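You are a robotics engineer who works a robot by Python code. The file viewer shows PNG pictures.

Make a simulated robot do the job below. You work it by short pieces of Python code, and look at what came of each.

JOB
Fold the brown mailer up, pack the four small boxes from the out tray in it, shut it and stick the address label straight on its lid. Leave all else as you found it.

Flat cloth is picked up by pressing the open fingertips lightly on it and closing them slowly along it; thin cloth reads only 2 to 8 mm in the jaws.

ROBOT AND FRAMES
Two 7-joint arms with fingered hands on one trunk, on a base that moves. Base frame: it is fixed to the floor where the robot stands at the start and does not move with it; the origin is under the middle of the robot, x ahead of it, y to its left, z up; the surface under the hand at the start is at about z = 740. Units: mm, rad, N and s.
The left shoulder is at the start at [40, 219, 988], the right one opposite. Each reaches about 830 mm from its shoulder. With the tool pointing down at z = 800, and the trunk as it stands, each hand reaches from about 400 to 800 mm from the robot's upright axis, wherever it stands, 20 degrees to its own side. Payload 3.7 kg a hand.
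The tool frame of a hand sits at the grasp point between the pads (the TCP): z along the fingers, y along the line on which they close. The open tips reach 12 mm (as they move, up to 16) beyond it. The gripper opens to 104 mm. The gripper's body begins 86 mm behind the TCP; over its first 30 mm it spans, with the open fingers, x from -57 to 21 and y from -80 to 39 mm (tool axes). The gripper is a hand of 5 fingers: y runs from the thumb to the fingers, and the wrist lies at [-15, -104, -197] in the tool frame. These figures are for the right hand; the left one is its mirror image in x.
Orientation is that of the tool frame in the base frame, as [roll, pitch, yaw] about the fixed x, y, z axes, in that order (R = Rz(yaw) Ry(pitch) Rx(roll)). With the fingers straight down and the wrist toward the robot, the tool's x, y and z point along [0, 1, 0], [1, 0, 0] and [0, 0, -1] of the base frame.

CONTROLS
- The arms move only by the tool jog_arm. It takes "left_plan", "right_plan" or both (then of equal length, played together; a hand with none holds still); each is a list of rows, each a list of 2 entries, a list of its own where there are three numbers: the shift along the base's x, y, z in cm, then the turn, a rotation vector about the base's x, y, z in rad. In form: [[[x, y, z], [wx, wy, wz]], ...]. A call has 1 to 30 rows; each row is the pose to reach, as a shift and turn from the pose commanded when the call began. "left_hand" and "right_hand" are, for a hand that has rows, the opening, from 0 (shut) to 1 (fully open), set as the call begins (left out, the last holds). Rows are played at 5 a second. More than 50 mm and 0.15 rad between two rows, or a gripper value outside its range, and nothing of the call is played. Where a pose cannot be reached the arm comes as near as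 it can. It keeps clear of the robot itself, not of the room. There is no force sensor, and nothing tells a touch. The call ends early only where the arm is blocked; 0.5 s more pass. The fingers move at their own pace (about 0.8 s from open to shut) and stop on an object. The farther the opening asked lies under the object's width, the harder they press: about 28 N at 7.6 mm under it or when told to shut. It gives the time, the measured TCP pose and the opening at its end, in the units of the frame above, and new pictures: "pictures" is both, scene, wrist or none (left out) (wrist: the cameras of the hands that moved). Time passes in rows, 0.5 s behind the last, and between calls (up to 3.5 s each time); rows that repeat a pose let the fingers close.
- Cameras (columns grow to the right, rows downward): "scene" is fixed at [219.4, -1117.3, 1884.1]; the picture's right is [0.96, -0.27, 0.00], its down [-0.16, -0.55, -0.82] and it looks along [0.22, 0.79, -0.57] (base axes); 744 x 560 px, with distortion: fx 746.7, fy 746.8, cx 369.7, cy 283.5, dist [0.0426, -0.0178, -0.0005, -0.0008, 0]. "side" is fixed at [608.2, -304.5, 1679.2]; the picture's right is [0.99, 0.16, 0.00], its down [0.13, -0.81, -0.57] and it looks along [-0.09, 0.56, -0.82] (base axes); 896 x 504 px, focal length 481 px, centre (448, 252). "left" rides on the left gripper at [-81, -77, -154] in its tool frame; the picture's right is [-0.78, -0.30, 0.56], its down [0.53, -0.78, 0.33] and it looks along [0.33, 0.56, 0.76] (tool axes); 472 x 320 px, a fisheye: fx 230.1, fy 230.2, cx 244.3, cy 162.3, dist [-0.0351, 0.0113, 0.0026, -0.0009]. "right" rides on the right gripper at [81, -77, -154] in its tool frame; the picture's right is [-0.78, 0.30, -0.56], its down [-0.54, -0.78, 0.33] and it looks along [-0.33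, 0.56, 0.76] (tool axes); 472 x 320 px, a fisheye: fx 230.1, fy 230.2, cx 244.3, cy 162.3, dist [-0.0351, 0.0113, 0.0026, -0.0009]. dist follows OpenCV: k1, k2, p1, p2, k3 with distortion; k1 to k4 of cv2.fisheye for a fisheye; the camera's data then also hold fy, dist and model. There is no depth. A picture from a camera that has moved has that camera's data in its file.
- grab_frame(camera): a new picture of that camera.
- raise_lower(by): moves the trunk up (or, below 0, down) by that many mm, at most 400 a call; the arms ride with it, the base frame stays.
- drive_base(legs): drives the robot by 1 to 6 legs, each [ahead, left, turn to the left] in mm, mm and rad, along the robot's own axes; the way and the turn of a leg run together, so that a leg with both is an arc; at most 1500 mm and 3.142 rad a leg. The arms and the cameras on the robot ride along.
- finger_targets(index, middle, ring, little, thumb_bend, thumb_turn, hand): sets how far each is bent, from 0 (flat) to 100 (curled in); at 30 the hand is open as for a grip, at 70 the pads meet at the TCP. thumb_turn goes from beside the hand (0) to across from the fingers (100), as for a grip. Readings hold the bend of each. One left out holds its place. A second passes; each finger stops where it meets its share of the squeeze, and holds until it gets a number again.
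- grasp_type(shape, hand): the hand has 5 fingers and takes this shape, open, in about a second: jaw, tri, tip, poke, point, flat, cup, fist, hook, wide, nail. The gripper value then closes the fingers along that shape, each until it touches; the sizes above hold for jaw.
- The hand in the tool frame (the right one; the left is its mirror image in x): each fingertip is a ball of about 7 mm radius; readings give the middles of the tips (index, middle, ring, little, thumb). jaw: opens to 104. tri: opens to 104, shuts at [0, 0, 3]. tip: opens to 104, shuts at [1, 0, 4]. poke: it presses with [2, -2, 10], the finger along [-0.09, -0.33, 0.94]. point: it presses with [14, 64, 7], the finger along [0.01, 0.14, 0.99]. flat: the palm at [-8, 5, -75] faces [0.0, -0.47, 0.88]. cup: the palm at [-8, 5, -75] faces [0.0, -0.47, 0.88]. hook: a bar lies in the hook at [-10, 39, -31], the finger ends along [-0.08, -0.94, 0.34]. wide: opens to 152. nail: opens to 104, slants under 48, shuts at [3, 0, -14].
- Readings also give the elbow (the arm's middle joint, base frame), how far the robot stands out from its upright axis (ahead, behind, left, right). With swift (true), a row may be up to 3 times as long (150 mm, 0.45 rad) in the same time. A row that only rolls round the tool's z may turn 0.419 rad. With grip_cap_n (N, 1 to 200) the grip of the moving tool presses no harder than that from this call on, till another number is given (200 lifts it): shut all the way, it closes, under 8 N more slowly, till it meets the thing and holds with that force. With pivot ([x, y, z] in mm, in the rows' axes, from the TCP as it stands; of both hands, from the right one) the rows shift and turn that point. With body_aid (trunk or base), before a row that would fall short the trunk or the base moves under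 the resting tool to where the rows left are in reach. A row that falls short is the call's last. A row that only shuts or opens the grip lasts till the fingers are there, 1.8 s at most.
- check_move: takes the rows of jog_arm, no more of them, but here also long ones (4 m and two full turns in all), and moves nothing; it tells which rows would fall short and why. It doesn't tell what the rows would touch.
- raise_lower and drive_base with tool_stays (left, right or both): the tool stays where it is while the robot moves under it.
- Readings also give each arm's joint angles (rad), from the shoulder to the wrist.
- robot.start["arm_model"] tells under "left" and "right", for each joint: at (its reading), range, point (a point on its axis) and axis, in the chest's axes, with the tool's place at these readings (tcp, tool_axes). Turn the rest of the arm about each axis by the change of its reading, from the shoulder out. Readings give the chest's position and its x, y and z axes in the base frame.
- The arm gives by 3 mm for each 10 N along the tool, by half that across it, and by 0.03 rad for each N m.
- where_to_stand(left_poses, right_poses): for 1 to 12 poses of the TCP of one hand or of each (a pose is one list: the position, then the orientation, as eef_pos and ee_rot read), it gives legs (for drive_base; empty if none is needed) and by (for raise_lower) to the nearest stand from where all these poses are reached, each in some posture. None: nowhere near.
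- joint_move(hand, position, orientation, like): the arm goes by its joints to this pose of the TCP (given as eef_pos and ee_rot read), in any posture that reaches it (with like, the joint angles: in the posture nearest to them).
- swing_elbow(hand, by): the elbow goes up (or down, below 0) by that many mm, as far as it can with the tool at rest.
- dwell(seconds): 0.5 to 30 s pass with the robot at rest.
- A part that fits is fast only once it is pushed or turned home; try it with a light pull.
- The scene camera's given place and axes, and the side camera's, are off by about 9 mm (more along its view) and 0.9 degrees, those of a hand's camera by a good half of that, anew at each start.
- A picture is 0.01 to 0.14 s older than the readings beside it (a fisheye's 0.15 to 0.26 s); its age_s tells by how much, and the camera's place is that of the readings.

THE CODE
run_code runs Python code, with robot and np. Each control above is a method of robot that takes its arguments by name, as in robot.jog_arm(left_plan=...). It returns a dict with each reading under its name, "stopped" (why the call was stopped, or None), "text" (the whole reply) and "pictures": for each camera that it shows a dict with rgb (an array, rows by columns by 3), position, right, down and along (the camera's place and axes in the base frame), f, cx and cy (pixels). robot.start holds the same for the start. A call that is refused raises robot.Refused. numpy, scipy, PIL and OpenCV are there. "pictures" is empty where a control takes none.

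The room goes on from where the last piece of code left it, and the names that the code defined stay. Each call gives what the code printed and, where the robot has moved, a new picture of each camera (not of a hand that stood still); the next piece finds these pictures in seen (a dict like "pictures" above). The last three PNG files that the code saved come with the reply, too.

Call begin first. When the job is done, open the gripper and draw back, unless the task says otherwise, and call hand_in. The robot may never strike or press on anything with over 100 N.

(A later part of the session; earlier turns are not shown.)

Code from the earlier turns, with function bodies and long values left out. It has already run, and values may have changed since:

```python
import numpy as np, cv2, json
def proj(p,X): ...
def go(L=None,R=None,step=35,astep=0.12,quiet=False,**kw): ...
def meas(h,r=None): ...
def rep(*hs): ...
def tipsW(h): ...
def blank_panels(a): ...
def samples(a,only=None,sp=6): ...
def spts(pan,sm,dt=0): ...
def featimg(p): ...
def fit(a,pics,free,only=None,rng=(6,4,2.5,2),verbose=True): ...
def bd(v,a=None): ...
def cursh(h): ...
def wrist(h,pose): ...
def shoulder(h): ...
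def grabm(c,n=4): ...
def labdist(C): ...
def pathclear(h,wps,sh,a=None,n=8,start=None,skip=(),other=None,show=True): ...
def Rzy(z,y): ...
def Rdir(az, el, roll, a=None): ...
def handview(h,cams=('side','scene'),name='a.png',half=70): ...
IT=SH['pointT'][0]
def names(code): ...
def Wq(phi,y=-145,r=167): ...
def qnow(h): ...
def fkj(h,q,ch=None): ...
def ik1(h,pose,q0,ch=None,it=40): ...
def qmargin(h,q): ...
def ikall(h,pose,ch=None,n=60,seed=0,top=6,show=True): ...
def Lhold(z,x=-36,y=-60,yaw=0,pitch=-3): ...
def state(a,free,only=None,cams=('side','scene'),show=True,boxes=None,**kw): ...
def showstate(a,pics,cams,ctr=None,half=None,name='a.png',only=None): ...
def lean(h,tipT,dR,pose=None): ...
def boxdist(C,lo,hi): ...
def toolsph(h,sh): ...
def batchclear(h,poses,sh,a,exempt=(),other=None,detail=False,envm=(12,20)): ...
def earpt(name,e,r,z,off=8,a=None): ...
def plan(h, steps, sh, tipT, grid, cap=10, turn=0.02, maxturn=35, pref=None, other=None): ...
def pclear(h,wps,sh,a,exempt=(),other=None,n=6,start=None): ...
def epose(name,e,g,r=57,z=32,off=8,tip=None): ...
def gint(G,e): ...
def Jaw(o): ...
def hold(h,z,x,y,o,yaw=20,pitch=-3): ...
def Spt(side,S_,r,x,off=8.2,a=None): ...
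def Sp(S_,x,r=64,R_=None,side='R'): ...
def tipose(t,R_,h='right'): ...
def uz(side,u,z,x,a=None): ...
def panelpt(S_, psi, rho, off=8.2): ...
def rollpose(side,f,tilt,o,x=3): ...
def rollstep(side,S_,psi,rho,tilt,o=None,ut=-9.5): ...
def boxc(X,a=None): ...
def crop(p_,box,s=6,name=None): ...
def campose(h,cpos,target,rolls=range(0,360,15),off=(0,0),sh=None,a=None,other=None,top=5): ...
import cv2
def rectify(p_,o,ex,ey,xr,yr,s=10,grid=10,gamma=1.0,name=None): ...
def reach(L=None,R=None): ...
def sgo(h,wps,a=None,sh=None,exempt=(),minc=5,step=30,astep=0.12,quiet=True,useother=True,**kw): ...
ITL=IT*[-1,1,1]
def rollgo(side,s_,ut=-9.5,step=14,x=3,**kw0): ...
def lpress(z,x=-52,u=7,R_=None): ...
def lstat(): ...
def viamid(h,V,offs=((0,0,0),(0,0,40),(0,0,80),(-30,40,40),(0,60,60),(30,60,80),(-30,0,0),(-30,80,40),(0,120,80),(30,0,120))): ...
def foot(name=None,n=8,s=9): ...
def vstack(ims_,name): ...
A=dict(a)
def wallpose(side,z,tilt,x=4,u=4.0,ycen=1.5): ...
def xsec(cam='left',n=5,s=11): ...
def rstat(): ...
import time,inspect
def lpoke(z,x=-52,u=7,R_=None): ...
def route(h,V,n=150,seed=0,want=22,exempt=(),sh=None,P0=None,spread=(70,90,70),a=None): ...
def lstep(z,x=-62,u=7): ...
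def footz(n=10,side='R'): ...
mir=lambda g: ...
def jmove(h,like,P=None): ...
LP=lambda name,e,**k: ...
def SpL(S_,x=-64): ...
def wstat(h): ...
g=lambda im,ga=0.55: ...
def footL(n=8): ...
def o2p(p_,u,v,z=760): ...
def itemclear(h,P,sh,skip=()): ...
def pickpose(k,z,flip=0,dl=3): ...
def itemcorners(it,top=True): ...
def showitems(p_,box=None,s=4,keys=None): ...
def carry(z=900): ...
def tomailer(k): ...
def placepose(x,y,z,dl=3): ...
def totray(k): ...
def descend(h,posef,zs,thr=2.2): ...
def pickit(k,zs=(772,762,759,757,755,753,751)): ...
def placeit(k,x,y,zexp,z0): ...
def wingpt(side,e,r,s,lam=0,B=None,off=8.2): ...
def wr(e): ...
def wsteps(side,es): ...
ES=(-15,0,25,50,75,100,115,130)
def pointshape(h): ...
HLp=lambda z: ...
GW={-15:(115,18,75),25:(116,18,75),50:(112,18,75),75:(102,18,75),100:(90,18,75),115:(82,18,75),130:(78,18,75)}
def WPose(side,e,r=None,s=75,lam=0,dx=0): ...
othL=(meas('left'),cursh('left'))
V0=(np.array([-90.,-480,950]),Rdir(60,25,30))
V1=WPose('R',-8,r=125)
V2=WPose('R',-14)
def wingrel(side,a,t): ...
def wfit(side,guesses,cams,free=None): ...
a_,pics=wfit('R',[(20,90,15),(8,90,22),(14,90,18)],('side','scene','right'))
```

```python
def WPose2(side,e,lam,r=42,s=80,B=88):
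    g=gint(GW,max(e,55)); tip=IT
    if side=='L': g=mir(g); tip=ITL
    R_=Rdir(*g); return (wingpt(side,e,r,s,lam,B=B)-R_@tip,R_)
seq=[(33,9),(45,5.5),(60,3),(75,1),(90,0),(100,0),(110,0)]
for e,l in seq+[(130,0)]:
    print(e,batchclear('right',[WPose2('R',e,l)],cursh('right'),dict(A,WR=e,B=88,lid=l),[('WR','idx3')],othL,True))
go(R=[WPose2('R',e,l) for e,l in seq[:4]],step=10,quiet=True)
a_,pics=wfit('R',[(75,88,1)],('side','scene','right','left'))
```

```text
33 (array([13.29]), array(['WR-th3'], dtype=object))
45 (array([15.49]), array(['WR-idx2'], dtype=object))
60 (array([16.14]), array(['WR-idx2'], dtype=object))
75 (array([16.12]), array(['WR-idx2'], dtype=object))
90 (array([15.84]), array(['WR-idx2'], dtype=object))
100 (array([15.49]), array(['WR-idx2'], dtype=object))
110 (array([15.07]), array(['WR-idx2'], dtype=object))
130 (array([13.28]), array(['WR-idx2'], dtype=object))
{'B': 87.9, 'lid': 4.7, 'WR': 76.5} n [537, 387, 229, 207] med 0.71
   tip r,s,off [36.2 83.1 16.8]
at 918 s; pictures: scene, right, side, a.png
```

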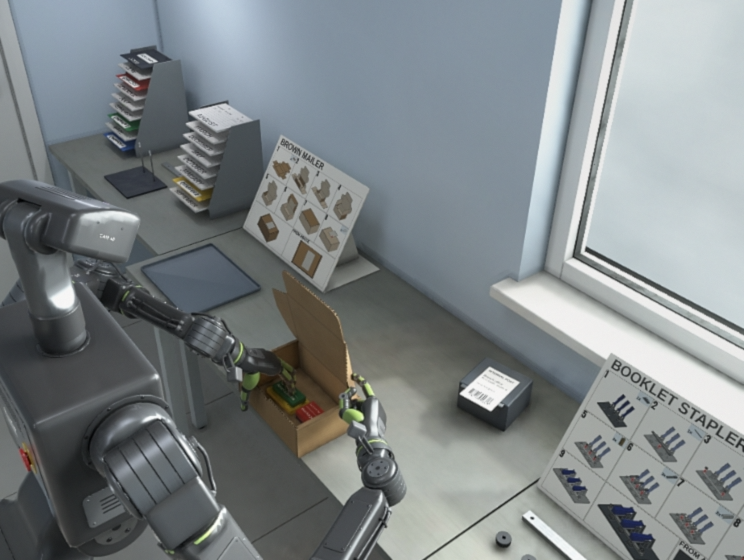

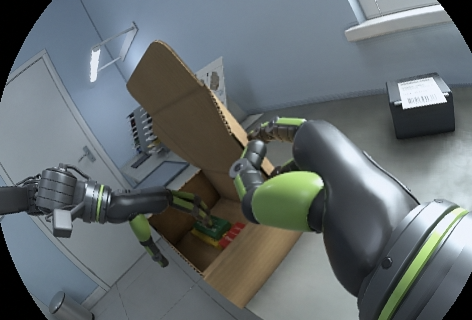

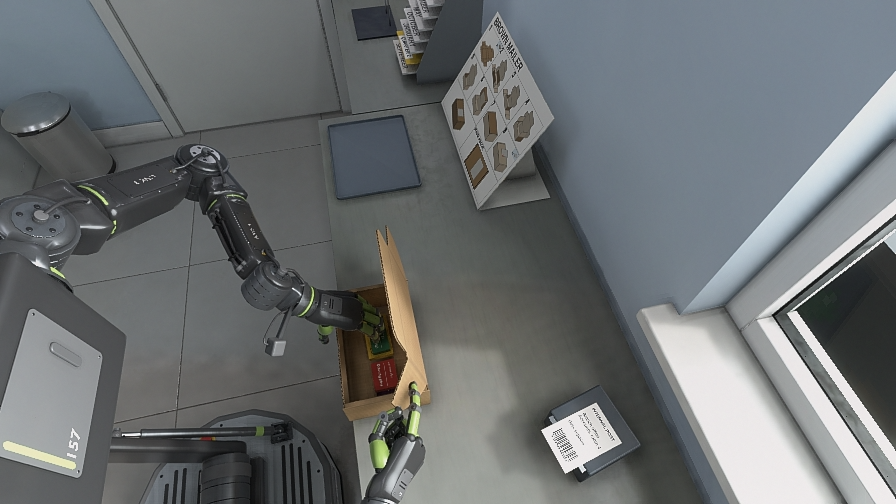

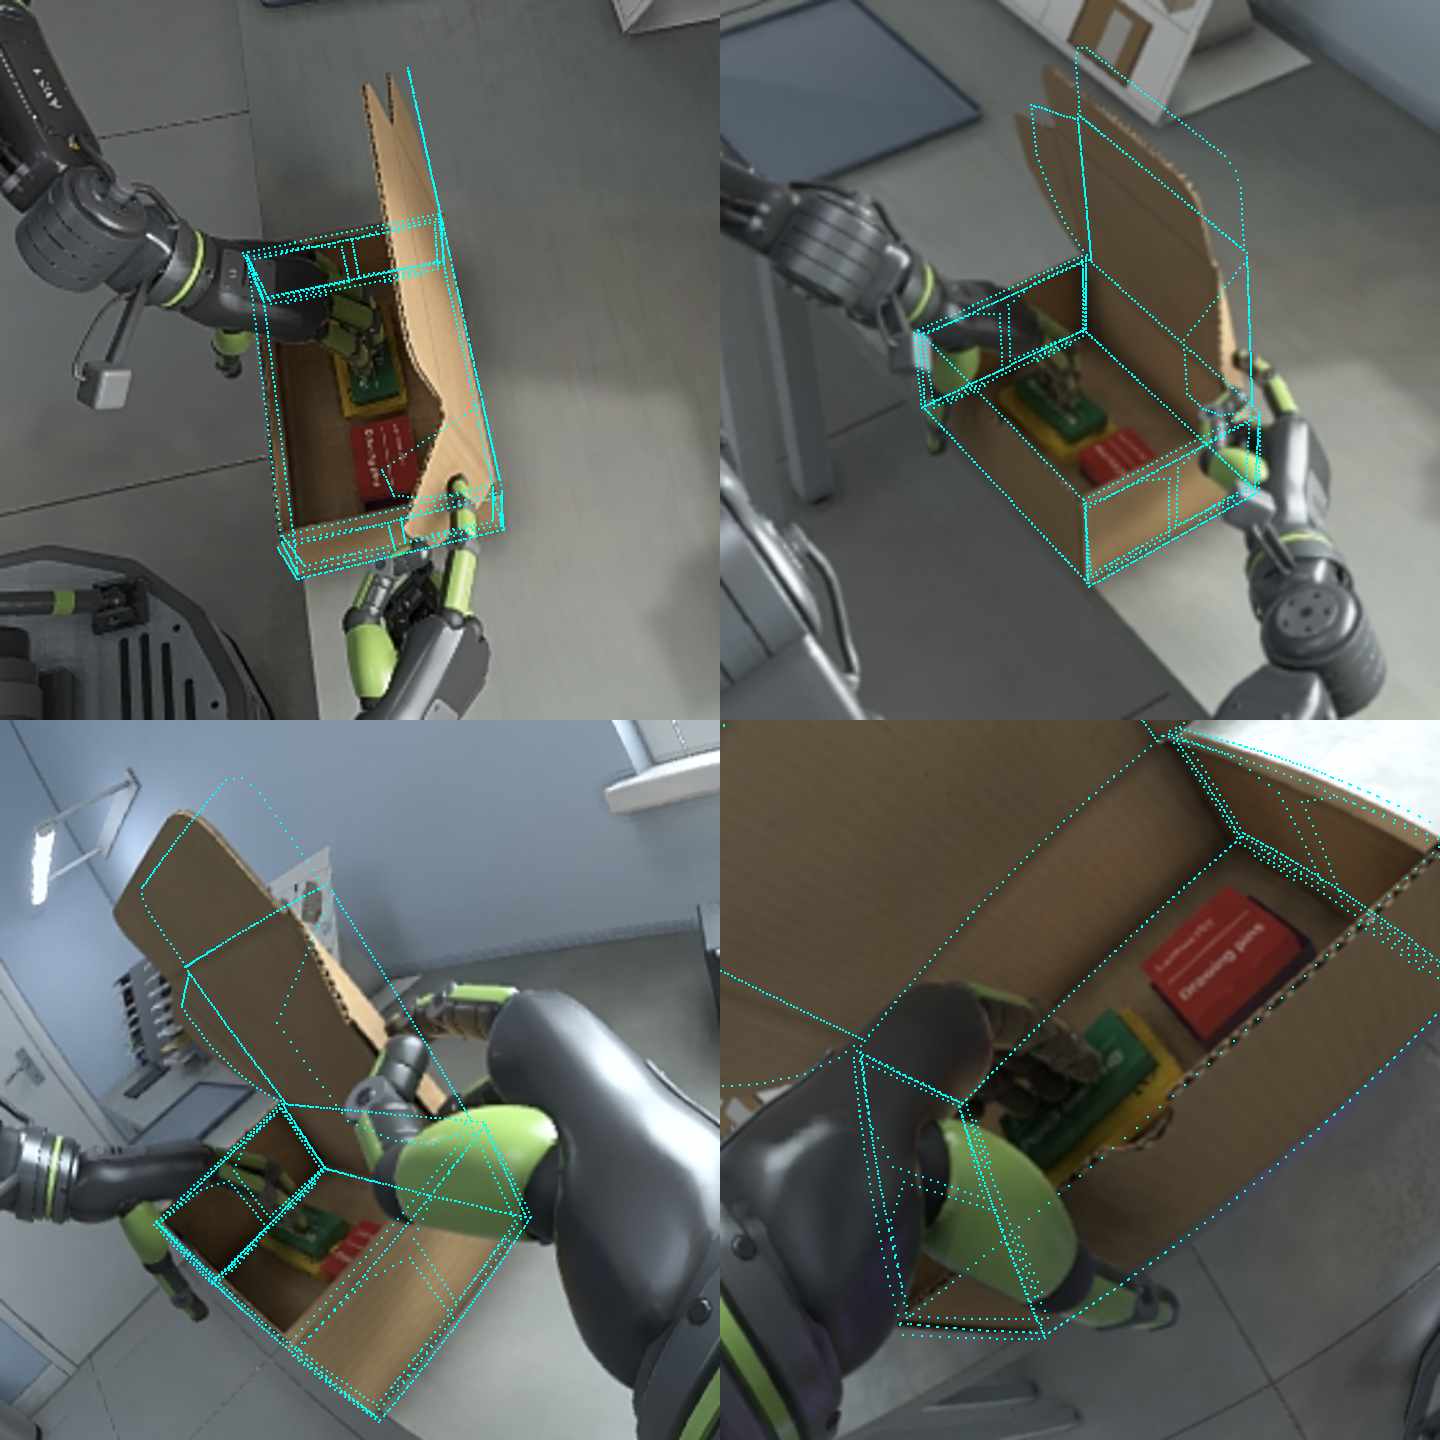

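```python
def coarse(a,pics,grids,only,w=1.5,top=3):
    import itertools
    FI=[cv2.GaussianBlur(featimg(p),(0,0),0.8) for p in pics]; sm=samples(a,only); own=np.array([s_[0] for s_ in sm]); out=[]
    for vals in itertools.product(*grids.values()):
        b=dict(a); b.update(zip(grids.keys(),vals)); pan=blank_panels(b); X=spts(pan,sm); X2=spts(pan,sm,0.01); sc=0
        for p,F_ in zip(pics,FI):
            uv=proj(p,X); tg=proj(p,X2)-uv; tg/=np.linalg.norm(tg,axis=1)[:,None]+1e-9; nr=np.c_[-tg[:,1],tg[:,0]]
            Q=np.stack([uv+nr*w,uv-nr*w],1).astype(np.float32); v=cv2.remap(F_,Q[...,0],Q[...,1],cv2.INTER_LINEAR)
            H,Wd=F_.shape[:2]; ok=(uv[:,0]>4)&(uv[:,0]<Wd-4)&(uv[:,1]>4)&(uv[:,1]<H-4)&(v[...,1].max(1)>0.35)
            sc+=(np.minimum(np.linalg.norm(v[:,0]-v[:,1],axis=1),0.15)*ok).mean()
        out.append((sc,vals))
    out.sort(key=lambda t:-t[0]); print([(round(s_,3),v) for s_,v in out[:top]])
    b=dict(a); b.update(zip(grids.keys(),out[0][1])); return b
t0=time.time()
a1=coarse(dict(A,B=89),pics[:3],{'lid':list(range(-4,30,1))},['T','WL'])
a1=coarse(a1,pics[:3],{'WR':list(range(10,140,2))},['WR']); print(time.time()-t0)
print(wingrel('R',a1,tipsW('right')[0])); showstate(a1,pics[:3],('side','scene','right'))
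```

```text
[(np.float32(0.211), (12,)), (np.float32(0.196), (11,)), (np.float32(0.186), (10,))]
[(np.float32(0.315), (42,)), (np.float32(0.314), (40,)), (np.float32(0.299), (38,))]
0.4011831283569336
[30.  86.4  3.8]
at 918 s; pictures: a.png
```

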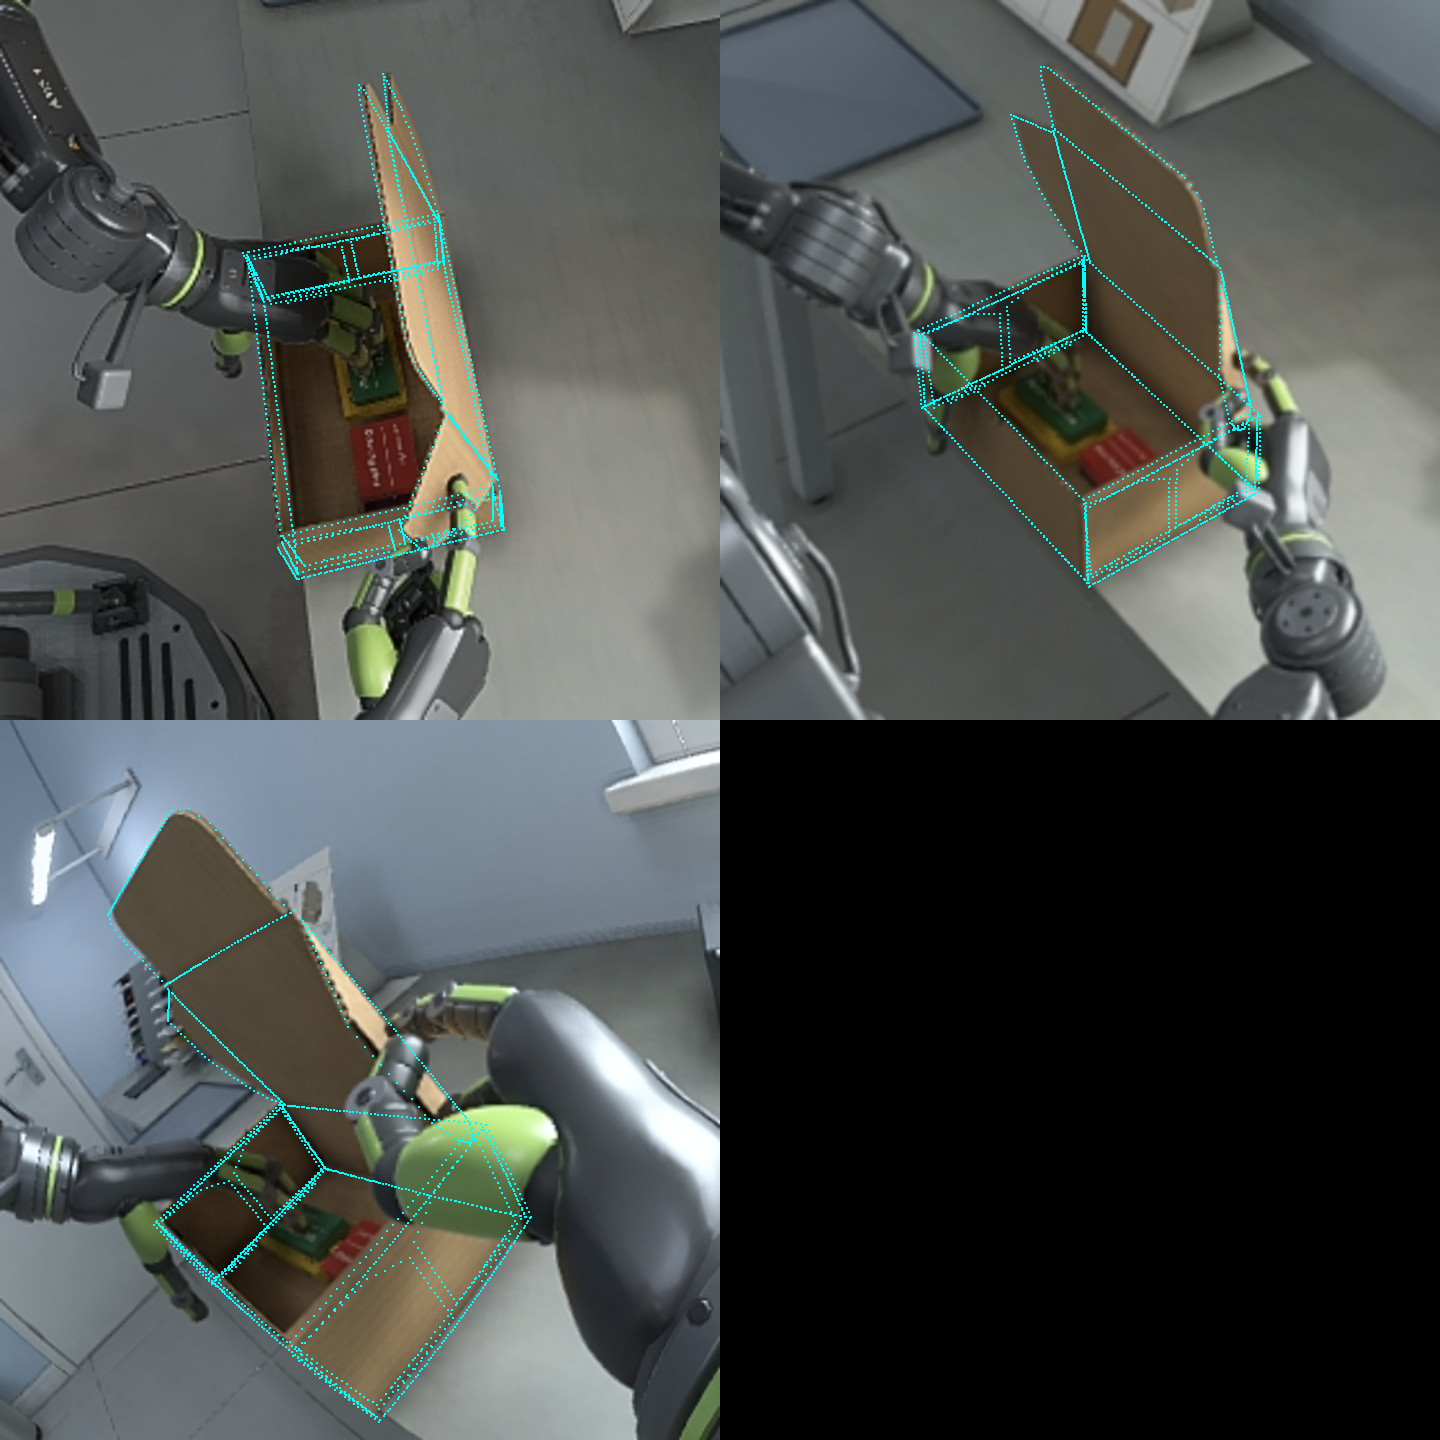

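```python
go(L=[HLp(765.5)],quiet=True)
def WP3(side,e,lam,r,s=80,B=89,g=None,off=8.2):
    g=gint(GW,max(e,55)) if g is None else g; tip=IT
    if side=='L': g=mir(g); tip=ITL
    R_=Rdir(*g); return (wingpt(side,e,r,s,lam,B=B,off=off)-R_@tip,R_)
g75=gint(GW,75)
def wmeas(side,cams=('side','scene'),show=True,Bs=(85,87,89,91)):
    pics=[grabm(c) for c in cams]; o='WL' if side=='R' else 'WR'
    a=fit(dict(A),pics,['x','y','yaw'],only=['base','F','SR','SL','PR','PL'],verbose=False)
    a=coarse(a,pics,{'B':list(Bs),'lid':list(range(-6,24,1))},['T',o,'lid'],top=2)
    a=coarse(a,pics,{'W'+side:list(range(0,142,1))},['W'+side],top=2)
    print({k:round(float(a[k]),1) for k in('x','y','yaw','B','lid','W'+side)},'tip r,s,off',wingrel(side,a,tipsW('right' if side=='R' else 'left')[0]))
    if show: showstate(a,pics,cams)
    return a
go(R=[WP3('R',52,11,31,86,g=g75),WP3('R',62,9,31,86,g=g75)],step=6,quiet=True)
a_=wmeas('R',('side','scene','right'),show=False)
go(R=[WP3('R',40,6,33,86,g=g75),WP3('R',25,2,38,84,B=87,g=gint(GW,55),off=20)],step=8,quiet=True)
a_=wmeas('R',('side','scene','right'))
```

```text
[(np.float32(0.232), (91, 10)), (np.float32(0.219), (91, 9))]
[(np.float32(0.296), (30,)), (np.float32(0.291), (29,))]
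{'x': -18.6, 'y': -115.6, 'yaw': -1.2, 'B': 91.0, 'lid': 10.0, 'WR': 30.0} tip r,s,off [26.6 86.1  4. ]
[(np.float32(0.28), (91, 1)), (np.float32(0.27), (89, 4))]
[(np.float32(0.332), (20,)), (np.float32(0.331), (19,))]
{'x': -19.9, 'y': -116.4, 'yaw': -0.8, 'B': 91.0, 'lid': 1.0, 'WR': 20.0} tip r,s,off [36.  83.5 25.5]
at 922 s; pictures: scene, right, side, a.png
```

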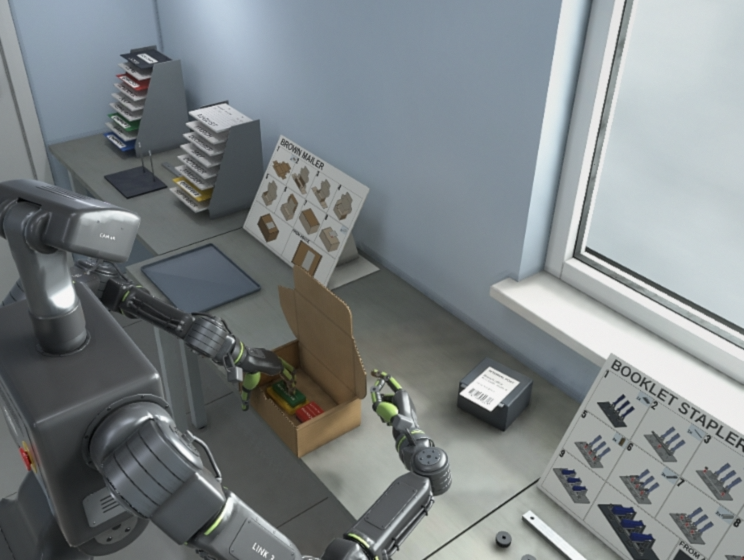

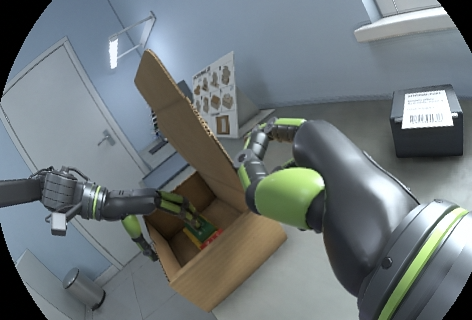

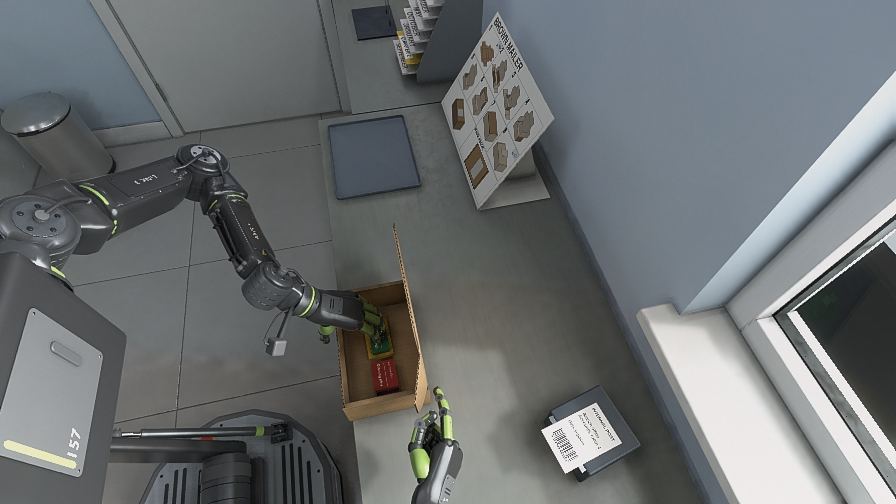

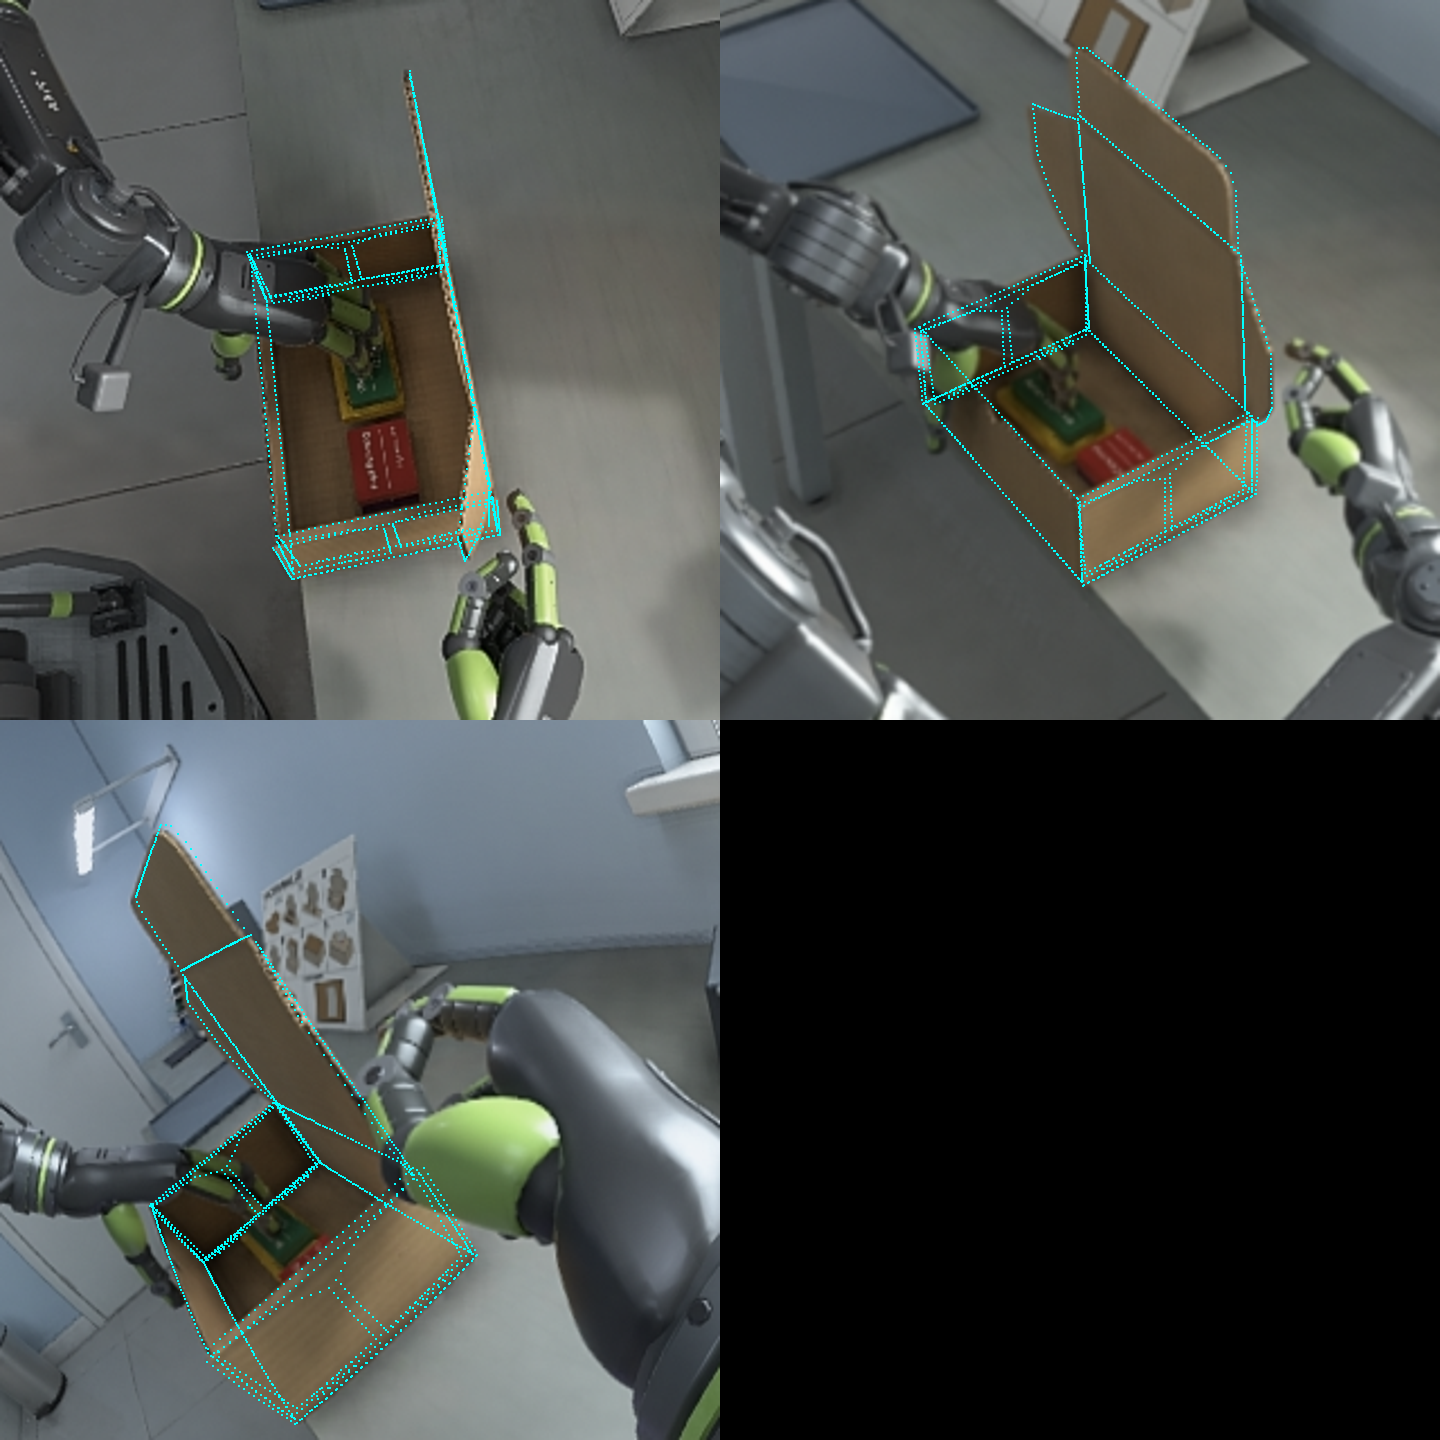

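```python
pics=[grabm(c) for c in ('side','scene','right')]
a_=fit(dict(a_,B=89,lid=3),pics,['x','y','yaw','lid','WR']); A.update(a_)
print(rep('left'))
R0=62
sgo('right',[WP3('R',22,3,R0,78,g=gint(GW,25),off=22)],minc=4,step=15,exempt=[('WR','idx3')])
seq=[(24,4,61),(34,8,61),(46,9,60),(60,8,60),(72,6,60)]
go(R=[WP3('R',e,l,r,78,g=gint(GW,e)) for e,l,r in seq],step=9,quiet=True)
a_=wmeas('R',('side','scene','right'),Bs=(89,))
```

```text
{'x': -21.0, 'y': -116.1, 'yaw': -0.1, 'lid': 4.9, 'WR': 19.6} n [628, 528, 528] med 0.61
left pos [-74.26 -80.62 777.5 ] err [3.13 0.63 8.  ] rerr [-0.22 -2.03 -0.05] w 88.1 q [0.77, 0.9, -1.31, 2.18, 0.34, -1.22, 1.18] elb [-297.  220.  999.]
None
right moved; least clearance 21 wp0 WR-th3; err 0.5
[(np.float32(0.267), (89, 6)), (np.float32(0.253), (89, 7))]
[(np.float32(0.38), (67,)), (np.float32(0.377), (66,))]
{'x': -20.8, 'y': -114.2, 'yaw': -0.6, 'B': 89.0, 'lid': 6.0, 'WR': 67.0} tip r,s,off [61.2 77.7  7.4]
at 926 s; pictures: scene, right, side, a.png
```

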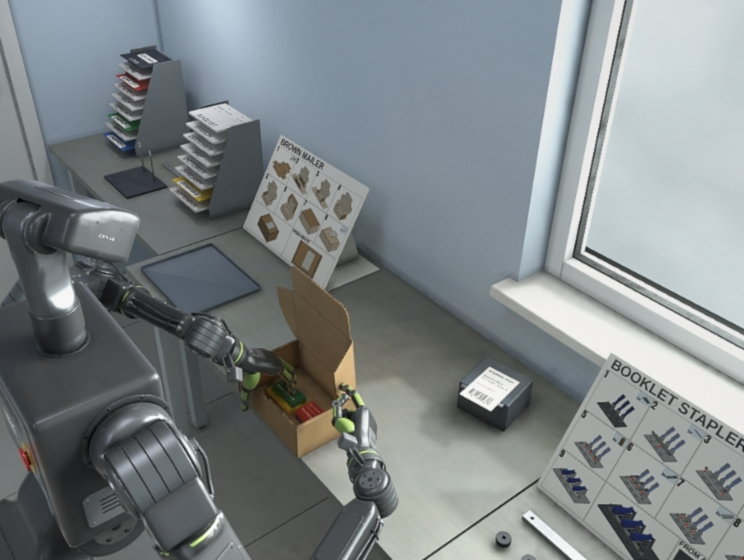

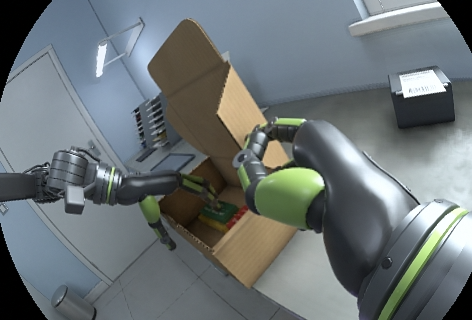

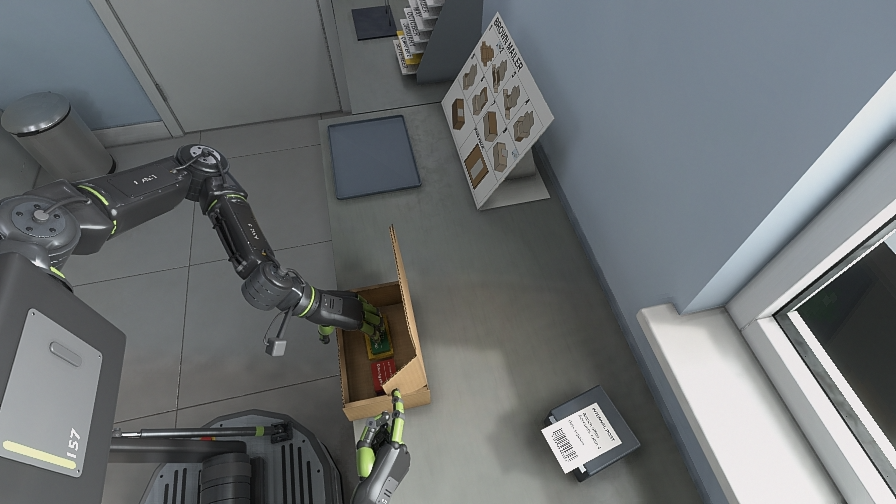

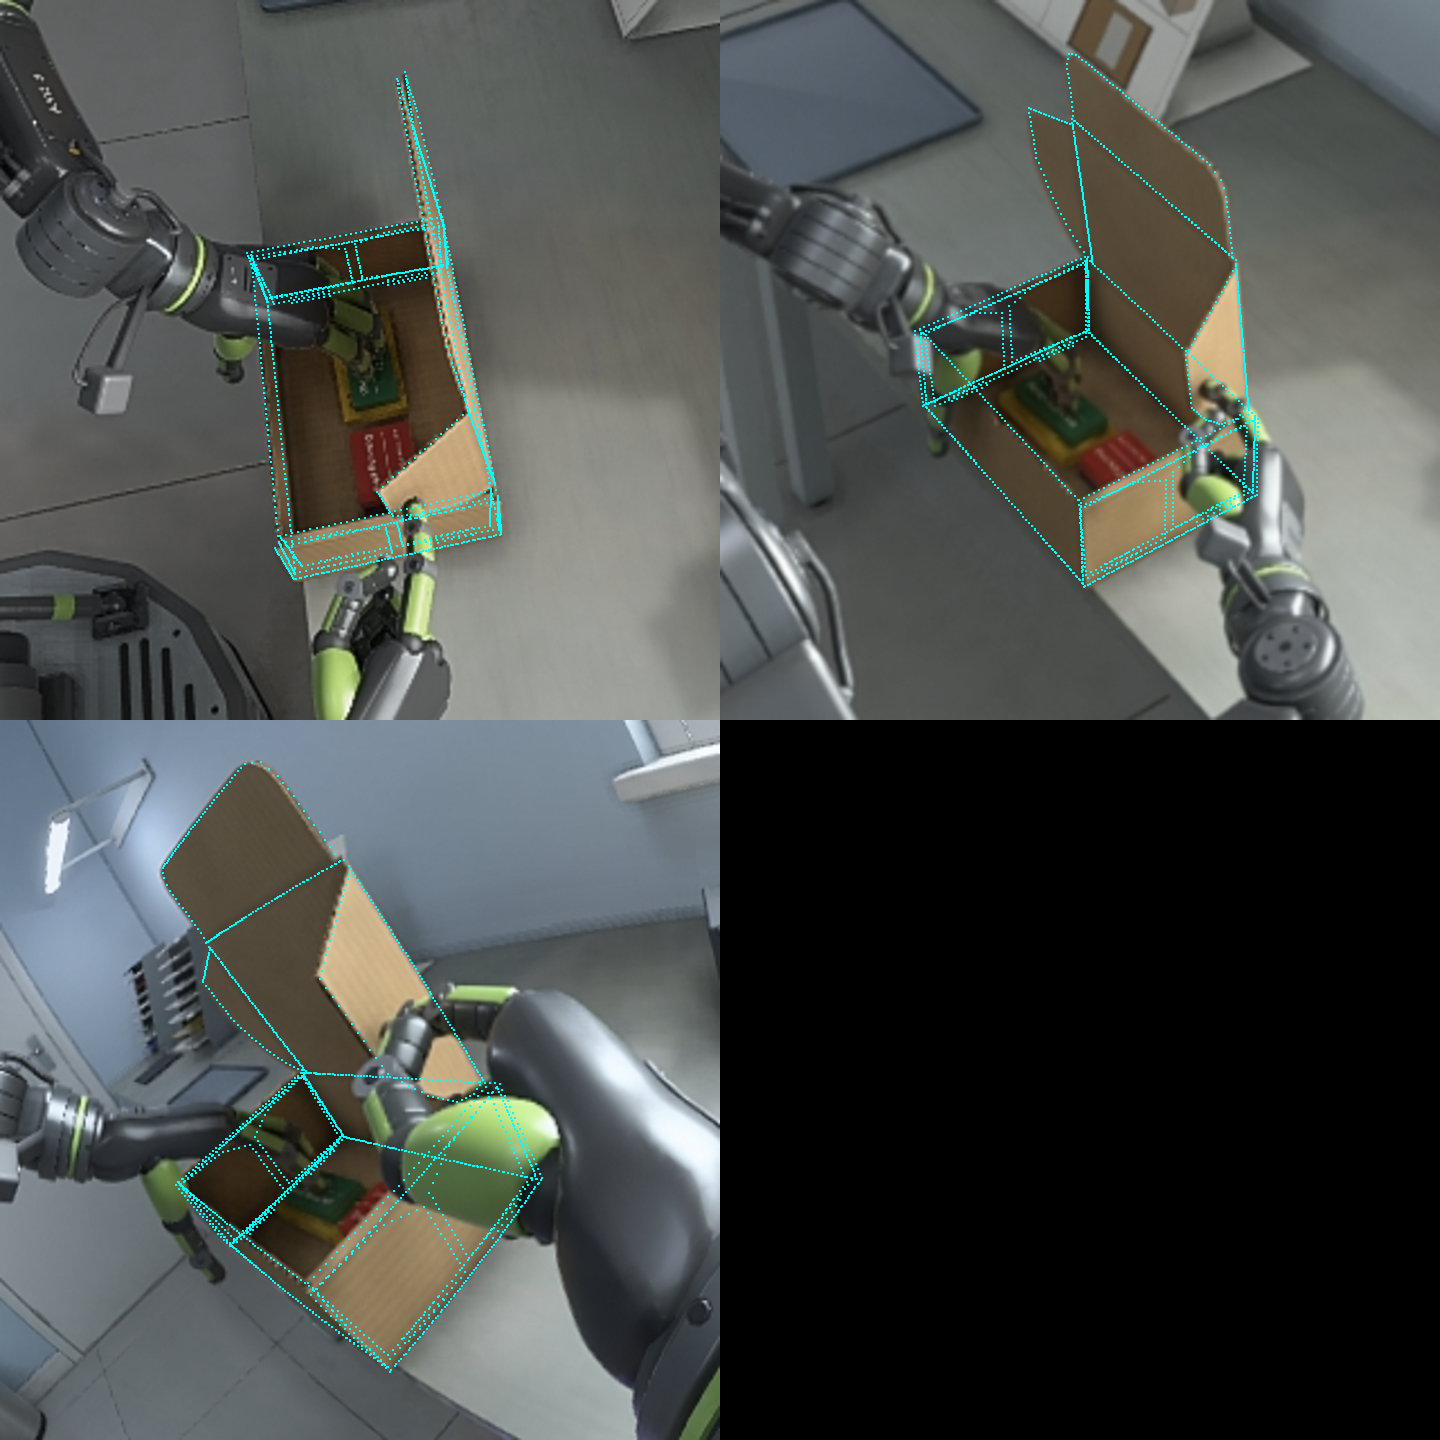

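```python
WR_=lambda e,l=3,r=60,**k: WP3('R',e,l,r,78,g=gint(GW,e),**k)
go(R=[WR_(85,4),WR_(100),WR_(112),WR_(124),WR_(124)],step=9,quiet=True)
a_=wmeas('R',('side','scene','right'),Bs=(89,),show=False)
go(R=[WR_(110),WR_(95),WR_(80),WR_(62)],step=9,quiet=True)
a_=wmeas('R',('side','scene','right'),Bs=(89,))
```

```text
[(np.float32(0.276), (89, 2)), (np.float32(0.273), (89, 3))]
[(np.float32(0.317), (123,)), (np.float32(0.315), (122,))]
{'x': -20.2, 'y': -116.0, 'yaw': -0.4, 'B': 89.0, 'lid': 2.0, 'WR': 123.0} tip r,s,off [61.  77.5 11.1]
[(np.float32(0.267), (89, 2)), (np.float32(0.258), (89, 1))]
[(np.float32(0.407), (82,)), (np.float32(0.406), (81,))]
{'x': -20.7, 'y': -116.6, 'yaw': -0.4, 'B': 89.0, 'lid': 2.0, 'WR': 82.0} tip r,s,off [55.4 75.6 27.8]
at 931 s; pictures: scene, right, side, a.png
```

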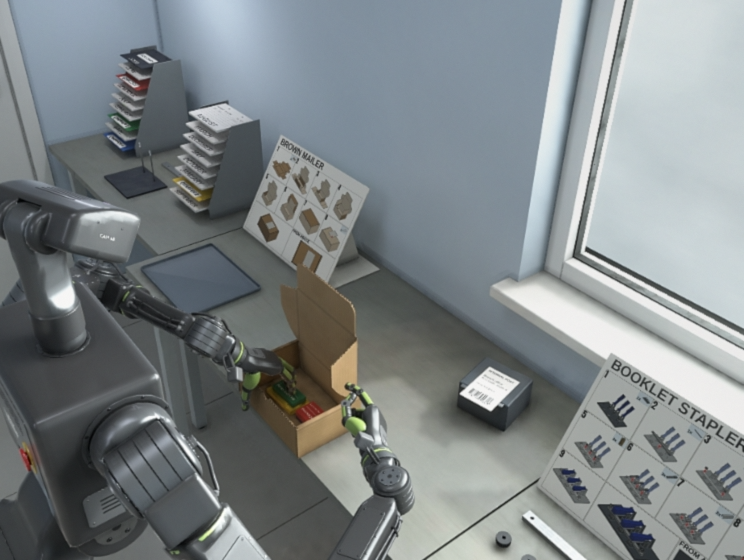

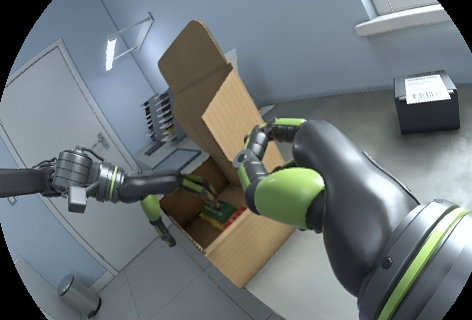

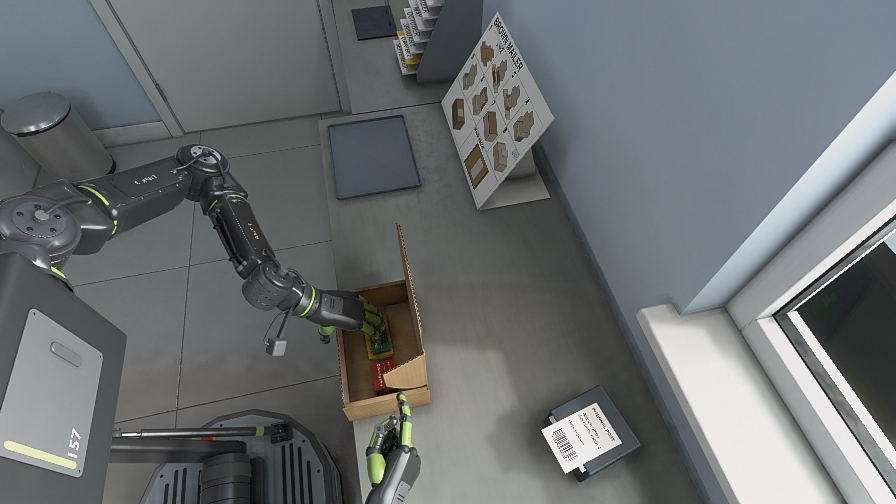

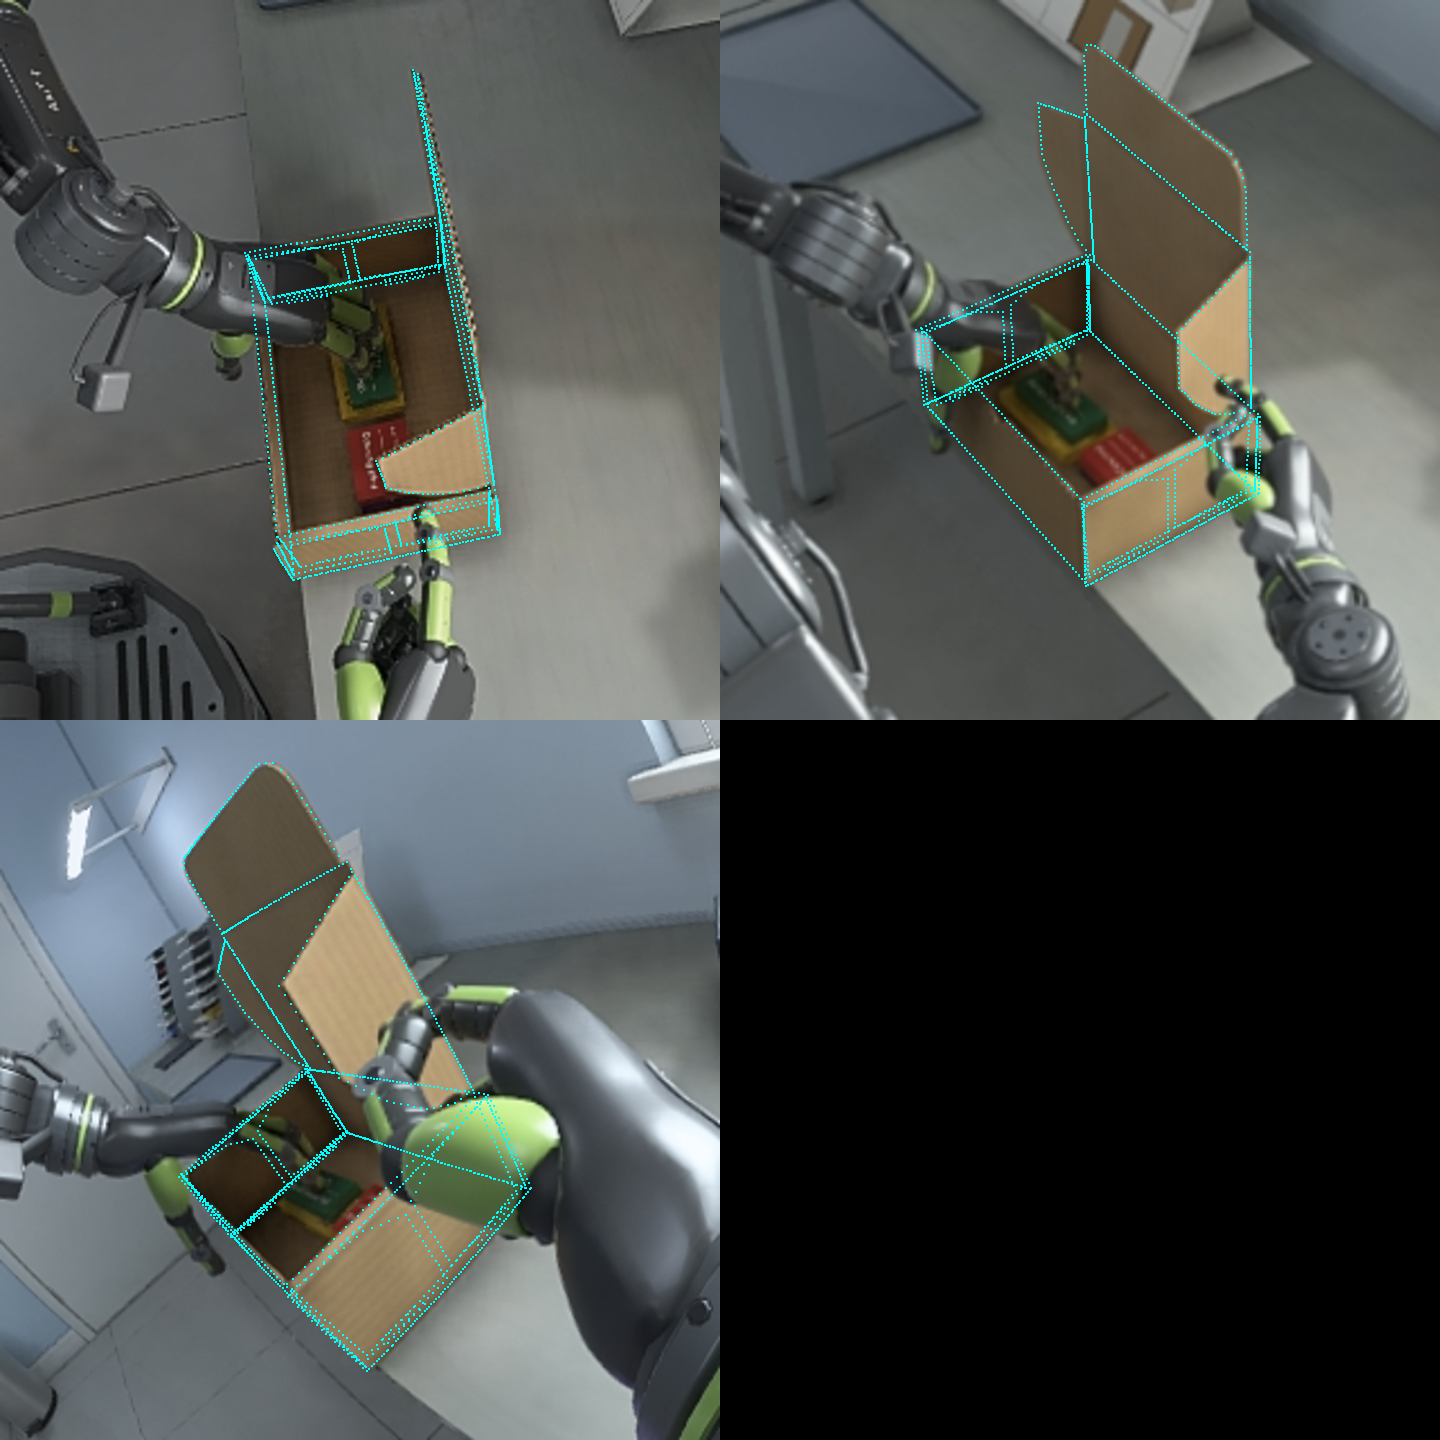

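```python
go(R=[WR_(80),WR_(95),WR_(110),WR_(120),WR_(129),WR_(129)],step=9,quiet=True)
go(R=[WR_(112),WR_(95),WR_(80),WR_(65)],step=9,quiet=True)
pics=[grabm(c) for c in ('side','scene','right')]
a_=fit(dict(a_,WR=86),pics,['x','y','yaw','B','lid','WR']); A.update(a_); showstate(a_,pics,('side','scene','right'))
```

```text
{'x': -20.6, 'y': -116.3, 'yaw': -0.1, 'B': 91.2, 'lid': -2.3, 'WR': 87.1} n [692, 539, 544] med 0.53
at 937 s; pictures: scene, right, side, a.png
```

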